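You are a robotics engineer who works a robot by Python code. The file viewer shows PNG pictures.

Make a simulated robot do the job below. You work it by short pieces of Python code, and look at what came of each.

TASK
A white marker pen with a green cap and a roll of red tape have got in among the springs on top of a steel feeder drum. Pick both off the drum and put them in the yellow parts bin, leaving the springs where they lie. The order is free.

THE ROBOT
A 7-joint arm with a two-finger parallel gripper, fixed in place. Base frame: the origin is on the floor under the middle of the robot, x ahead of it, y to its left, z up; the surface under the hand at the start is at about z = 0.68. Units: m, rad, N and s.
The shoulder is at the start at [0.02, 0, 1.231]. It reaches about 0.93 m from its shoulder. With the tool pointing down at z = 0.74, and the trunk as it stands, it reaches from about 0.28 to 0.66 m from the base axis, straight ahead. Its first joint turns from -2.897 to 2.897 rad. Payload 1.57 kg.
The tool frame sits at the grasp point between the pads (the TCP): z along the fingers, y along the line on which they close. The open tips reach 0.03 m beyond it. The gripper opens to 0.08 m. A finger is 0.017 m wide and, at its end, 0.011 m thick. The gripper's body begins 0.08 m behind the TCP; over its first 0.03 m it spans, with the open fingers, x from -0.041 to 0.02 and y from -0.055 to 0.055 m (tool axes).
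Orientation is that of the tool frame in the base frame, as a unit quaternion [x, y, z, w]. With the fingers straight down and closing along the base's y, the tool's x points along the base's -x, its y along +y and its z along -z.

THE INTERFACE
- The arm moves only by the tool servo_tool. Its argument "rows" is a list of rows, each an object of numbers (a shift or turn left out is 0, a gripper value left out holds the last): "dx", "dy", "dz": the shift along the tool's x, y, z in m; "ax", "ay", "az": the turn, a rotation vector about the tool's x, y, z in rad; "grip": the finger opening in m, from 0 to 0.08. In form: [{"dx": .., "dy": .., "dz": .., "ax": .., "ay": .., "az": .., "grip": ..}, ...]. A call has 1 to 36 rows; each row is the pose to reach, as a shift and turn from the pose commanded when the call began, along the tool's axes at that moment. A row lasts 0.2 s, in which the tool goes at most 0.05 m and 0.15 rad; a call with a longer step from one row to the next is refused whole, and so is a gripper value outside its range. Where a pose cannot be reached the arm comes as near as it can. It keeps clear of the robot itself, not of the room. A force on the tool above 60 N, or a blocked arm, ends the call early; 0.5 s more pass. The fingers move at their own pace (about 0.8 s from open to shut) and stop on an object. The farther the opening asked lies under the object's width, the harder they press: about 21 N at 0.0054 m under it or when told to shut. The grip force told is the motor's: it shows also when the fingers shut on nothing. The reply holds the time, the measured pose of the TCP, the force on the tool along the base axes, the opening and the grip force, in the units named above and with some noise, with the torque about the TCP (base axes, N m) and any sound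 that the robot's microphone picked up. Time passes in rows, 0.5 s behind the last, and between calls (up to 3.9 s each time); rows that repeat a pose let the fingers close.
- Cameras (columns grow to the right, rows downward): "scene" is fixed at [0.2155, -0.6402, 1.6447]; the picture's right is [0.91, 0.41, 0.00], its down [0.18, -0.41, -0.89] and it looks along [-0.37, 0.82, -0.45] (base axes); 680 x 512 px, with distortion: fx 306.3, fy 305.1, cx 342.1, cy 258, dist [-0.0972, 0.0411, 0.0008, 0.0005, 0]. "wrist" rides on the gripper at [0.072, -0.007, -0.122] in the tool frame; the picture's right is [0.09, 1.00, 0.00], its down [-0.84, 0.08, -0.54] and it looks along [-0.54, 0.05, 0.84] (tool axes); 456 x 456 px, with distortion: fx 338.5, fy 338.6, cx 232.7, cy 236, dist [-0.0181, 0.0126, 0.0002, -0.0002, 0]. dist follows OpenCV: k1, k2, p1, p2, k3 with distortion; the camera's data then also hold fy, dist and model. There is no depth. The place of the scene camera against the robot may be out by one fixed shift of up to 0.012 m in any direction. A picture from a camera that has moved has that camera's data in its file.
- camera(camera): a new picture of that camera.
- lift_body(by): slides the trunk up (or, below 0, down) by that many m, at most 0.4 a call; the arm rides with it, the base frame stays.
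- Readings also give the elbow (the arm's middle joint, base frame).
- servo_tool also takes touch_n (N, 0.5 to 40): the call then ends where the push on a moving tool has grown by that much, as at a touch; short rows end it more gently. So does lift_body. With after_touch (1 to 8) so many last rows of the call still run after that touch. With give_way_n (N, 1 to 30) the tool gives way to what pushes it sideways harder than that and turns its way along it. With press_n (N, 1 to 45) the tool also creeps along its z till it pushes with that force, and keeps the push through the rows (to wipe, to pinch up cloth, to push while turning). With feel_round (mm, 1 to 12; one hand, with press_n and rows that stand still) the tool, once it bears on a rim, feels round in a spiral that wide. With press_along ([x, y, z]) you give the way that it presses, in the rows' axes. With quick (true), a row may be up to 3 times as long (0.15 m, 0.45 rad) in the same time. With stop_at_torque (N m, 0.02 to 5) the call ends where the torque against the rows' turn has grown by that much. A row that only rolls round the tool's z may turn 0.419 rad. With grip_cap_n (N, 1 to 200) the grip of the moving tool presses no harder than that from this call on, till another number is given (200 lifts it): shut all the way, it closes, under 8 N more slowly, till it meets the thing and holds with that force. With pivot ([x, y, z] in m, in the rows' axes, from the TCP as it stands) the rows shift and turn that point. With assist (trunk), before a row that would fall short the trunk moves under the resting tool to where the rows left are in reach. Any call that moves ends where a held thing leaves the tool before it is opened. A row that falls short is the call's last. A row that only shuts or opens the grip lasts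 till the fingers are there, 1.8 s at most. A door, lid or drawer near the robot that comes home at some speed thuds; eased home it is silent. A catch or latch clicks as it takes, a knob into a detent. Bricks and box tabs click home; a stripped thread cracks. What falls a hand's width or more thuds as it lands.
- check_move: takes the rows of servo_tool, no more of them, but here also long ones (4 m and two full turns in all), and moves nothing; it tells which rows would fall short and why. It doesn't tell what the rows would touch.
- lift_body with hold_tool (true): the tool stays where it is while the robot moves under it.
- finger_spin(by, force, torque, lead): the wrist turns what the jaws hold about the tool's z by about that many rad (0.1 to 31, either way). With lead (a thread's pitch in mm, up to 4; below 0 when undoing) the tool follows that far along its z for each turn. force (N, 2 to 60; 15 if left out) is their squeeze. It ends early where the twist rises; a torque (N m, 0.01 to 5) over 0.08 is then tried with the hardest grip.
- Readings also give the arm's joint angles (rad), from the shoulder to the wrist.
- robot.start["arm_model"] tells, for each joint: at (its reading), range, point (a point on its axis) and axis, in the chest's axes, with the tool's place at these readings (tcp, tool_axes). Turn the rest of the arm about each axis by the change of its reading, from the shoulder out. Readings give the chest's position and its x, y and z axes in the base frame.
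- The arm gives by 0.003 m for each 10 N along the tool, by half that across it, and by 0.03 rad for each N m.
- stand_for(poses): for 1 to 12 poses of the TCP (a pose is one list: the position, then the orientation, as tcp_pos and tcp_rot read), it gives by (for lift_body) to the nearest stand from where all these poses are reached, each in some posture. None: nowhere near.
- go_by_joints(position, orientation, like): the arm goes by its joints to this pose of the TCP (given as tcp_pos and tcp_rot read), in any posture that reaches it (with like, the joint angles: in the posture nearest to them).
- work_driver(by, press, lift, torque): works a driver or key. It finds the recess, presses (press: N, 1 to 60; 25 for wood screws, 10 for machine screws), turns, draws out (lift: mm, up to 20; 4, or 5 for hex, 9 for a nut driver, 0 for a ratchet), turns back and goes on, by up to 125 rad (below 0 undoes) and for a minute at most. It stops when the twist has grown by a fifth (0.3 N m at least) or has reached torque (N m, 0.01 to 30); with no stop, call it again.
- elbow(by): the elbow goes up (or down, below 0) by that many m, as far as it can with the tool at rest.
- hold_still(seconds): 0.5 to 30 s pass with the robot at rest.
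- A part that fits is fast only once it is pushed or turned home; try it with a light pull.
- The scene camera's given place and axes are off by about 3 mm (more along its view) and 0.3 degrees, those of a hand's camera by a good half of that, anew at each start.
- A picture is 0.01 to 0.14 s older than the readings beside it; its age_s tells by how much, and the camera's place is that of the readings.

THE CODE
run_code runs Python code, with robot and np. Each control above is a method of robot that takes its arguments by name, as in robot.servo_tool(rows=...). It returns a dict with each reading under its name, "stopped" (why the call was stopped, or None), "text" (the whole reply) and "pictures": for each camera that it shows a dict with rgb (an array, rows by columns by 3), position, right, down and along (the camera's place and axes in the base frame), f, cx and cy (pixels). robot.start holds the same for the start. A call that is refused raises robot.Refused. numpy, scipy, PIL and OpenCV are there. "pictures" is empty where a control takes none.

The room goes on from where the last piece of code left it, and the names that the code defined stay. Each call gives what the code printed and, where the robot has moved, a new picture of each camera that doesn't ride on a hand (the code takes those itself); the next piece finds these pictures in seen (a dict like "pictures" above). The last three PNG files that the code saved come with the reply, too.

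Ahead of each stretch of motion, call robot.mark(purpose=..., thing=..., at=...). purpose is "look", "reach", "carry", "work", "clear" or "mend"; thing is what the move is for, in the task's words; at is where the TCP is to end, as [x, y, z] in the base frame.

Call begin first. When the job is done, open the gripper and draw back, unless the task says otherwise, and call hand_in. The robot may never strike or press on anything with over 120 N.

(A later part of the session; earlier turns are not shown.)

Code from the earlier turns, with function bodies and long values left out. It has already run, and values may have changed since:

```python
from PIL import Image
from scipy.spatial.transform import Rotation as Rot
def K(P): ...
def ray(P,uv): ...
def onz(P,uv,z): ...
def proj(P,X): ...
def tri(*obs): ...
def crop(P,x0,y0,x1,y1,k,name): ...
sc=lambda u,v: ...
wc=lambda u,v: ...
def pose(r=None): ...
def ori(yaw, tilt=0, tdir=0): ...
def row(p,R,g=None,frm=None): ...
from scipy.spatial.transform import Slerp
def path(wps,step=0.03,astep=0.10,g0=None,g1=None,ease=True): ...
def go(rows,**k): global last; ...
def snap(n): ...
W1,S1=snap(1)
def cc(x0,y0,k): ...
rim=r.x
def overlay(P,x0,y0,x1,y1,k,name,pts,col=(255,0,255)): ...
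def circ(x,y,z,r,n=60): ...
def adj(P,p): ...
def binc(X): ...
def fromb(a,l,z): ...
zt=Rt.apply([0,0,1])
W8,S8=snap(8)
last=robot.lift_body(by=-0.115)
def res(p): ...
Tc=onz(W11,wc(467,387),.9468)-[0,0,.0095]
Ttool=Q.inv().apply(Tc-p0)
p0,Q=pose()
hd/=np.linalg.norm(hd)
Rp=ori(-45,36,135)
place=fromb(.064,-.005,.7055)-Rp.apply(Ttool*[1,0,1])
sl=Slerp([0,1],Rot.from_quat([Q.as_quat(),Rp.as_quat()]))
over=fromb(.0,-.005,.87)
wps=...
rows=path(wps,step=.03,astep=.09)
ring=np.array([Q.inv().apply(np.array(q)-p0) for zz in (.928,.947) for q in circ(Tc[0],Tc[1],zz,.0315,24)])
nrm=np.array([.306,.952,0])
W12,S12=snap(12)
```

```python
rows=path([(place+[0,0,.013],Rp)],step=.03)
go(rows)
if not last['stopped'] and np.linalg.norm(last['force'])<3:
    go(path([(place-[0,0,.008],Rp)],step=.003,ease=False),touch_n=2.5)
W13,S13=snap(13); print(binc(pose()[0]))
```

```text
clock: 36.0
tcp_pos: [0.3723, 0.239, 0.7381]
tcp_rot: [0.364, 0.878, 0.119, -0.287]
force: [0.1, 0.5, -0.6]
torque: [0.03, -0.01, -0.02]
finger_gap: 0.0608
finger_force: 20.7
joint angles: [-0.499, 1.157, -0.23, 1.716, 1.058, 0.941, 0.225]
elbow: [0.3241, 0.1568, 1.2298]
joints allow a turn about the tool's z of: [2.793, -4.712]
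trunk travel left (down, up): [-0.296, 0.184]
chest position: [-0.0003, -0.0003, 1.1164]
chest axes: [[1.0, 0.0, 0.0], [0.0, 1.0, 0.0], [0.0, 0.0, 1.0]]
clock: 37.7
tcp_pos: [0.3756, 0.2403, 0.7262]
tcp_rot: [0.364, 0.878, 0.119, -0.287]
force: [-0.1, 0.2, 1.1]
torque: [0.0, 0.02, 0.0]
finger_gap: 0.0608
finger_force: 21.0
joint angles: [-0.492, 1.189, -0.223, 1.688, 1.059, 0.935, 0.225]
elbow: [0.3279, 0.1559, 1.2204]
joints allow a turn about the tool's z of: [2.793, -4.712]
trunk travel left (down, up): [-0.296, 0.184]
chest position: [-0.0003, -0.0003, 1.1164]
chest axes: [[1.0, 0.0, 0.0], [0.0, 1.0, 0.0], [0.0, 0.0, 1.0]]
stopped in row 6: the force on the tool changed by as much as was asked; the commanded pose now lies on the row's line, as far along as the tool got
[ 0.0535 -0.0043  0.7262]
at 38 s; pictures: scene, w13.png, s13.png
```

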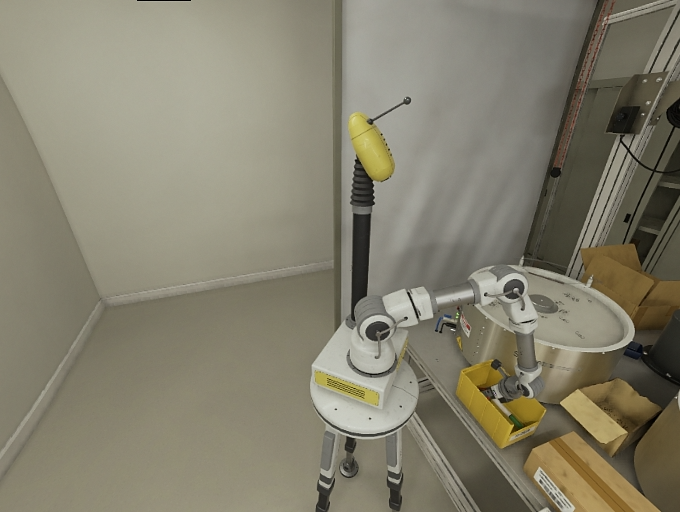

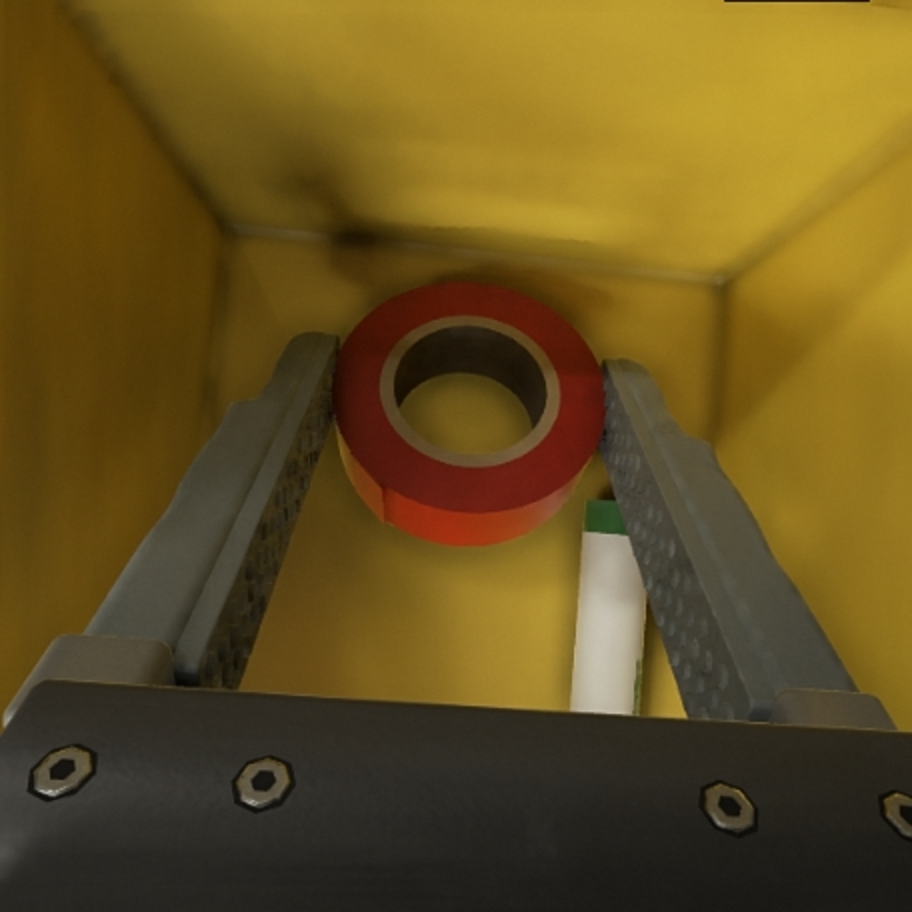

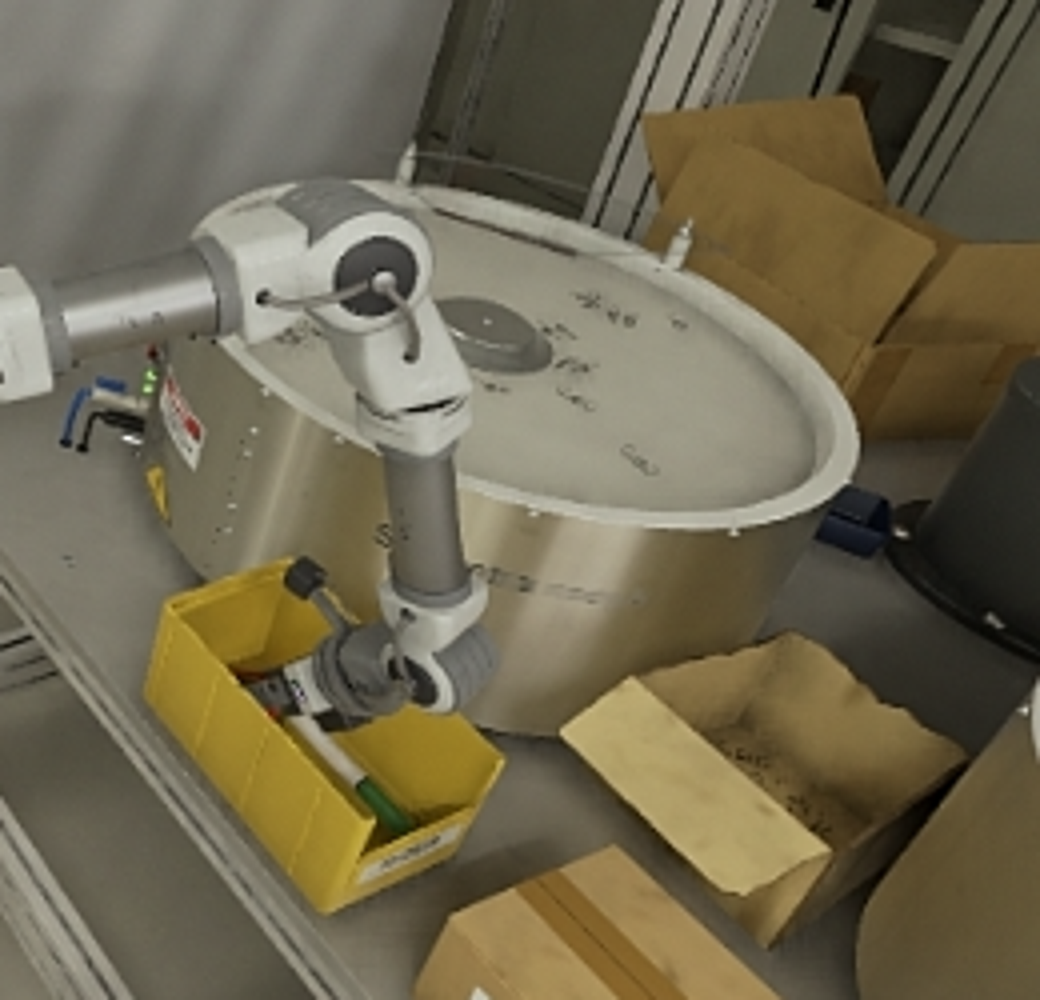

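```python
end=fromb(.0,-.004,.95)
robot.mark(purpose='clear',thing='roll of red tape',at=[float(v) for v in end])
rows=[dict(grip=.076)]+path([(end,Rp)],step=.035,g1=.076)
for r_ in rows[-4:]: r_['grip']=.08
go(rows)
W14,S14=snap(14)
Image.fromarray(np.vstack([S1['rgb'][255:360,455:645],S8['rgb'][255:360,455:645],S14['rgb'][255:360,455:645]])).resize((760,1260),Image.BICUBIC).save('a.png')
```

```text
clock: 40.4
tcp_pos: [0.4166, 0.2028, 0.9517]
tcp_rot: [0.364, 0.879, 0.12, -0.284]
force: [0.1, -0.6, 0.4]
torque: [0.0, -0.02, 0.01]
finger_gap: 0.0799
finger_force: 0.0
joint angles: [-0.506, 0.73, -0.387, 1.752, 0.798, 1.264, 0.473]
elbow: [0.258, 0.1149, 1.3654]
joints allow a turn about the tool's z of: [2.793, -5.061]
trunk travel left (down, up): [-0.296, 0.184]
chest position: [-0.0002, -0.0003, 1.1167]
chest axes: [[1.0, 0.0, -0.0001], [0.0, 1.0, 0.0], [0.0001, 0.0, 1.0]]
at 40 s; pictures: scene, w14.png, s14.png, a.png
```

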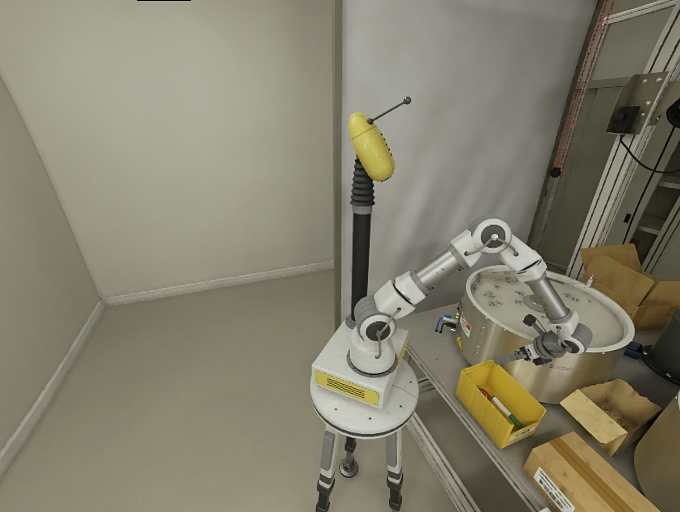

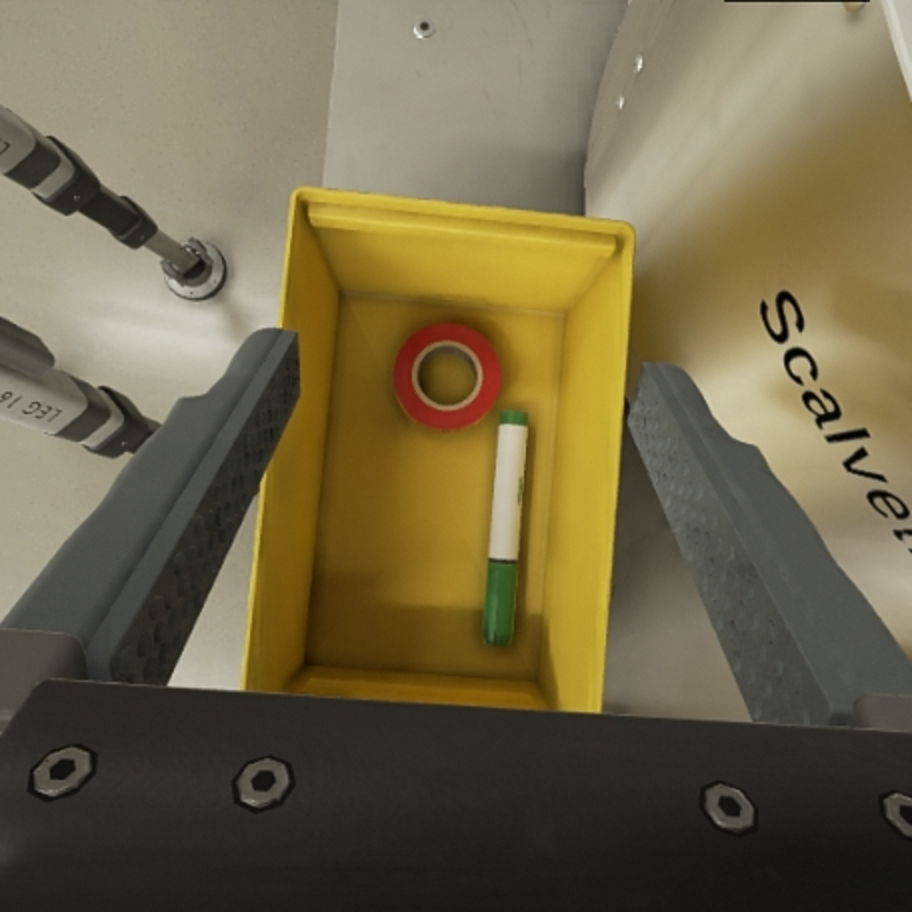

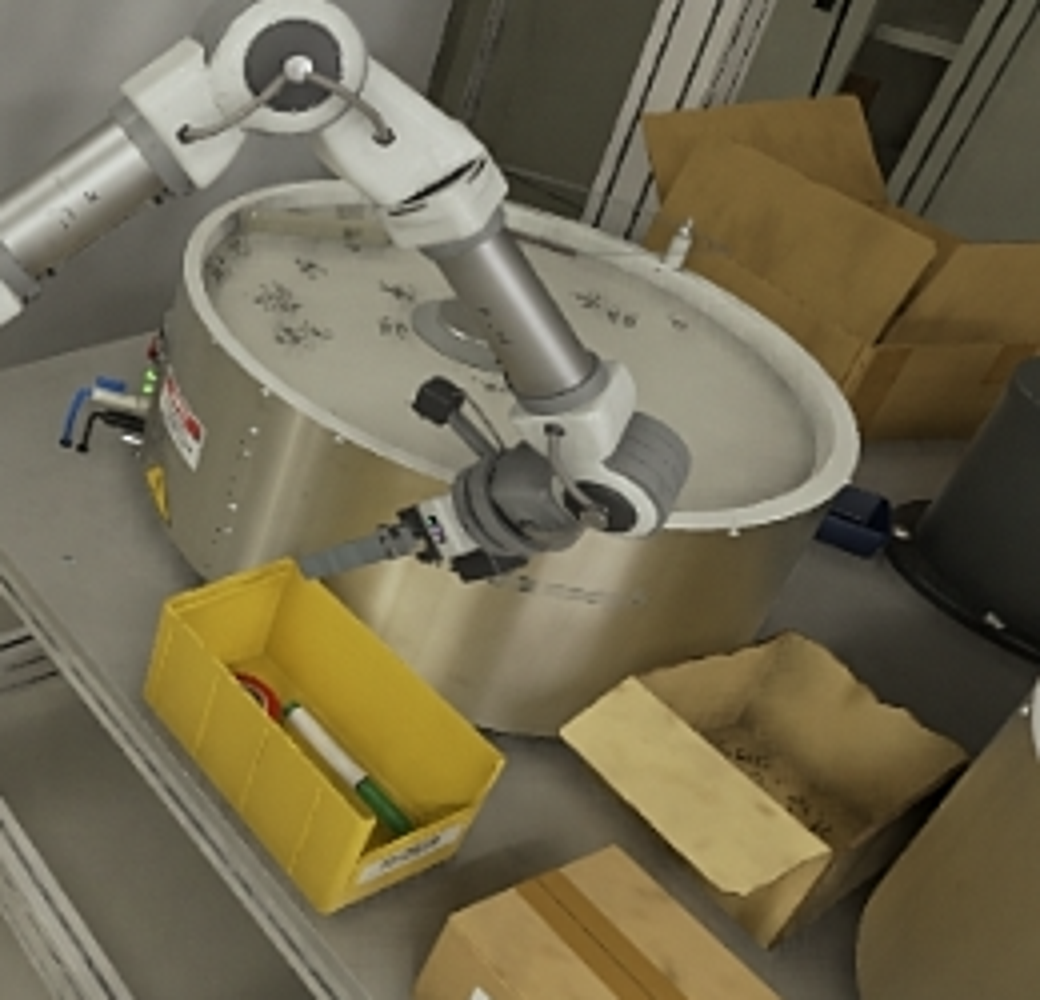

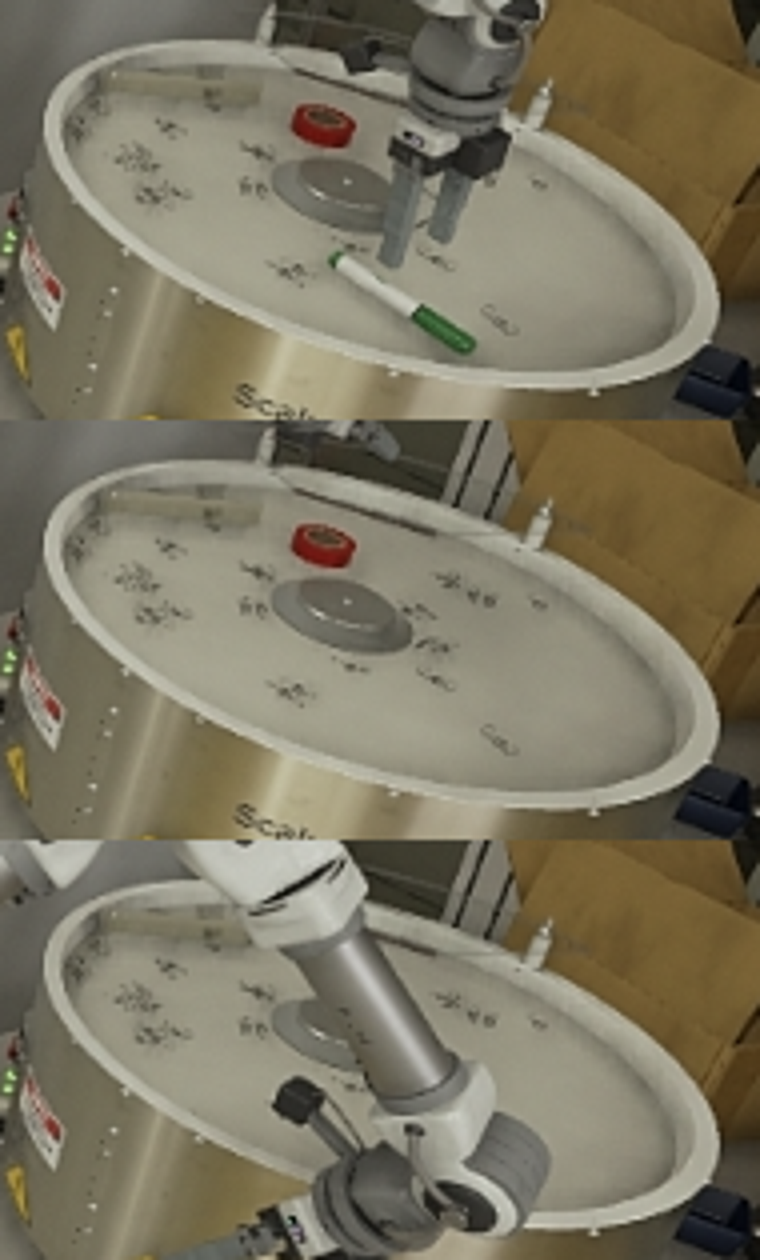

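Request:
hand_in()

```text
Handed in.
```

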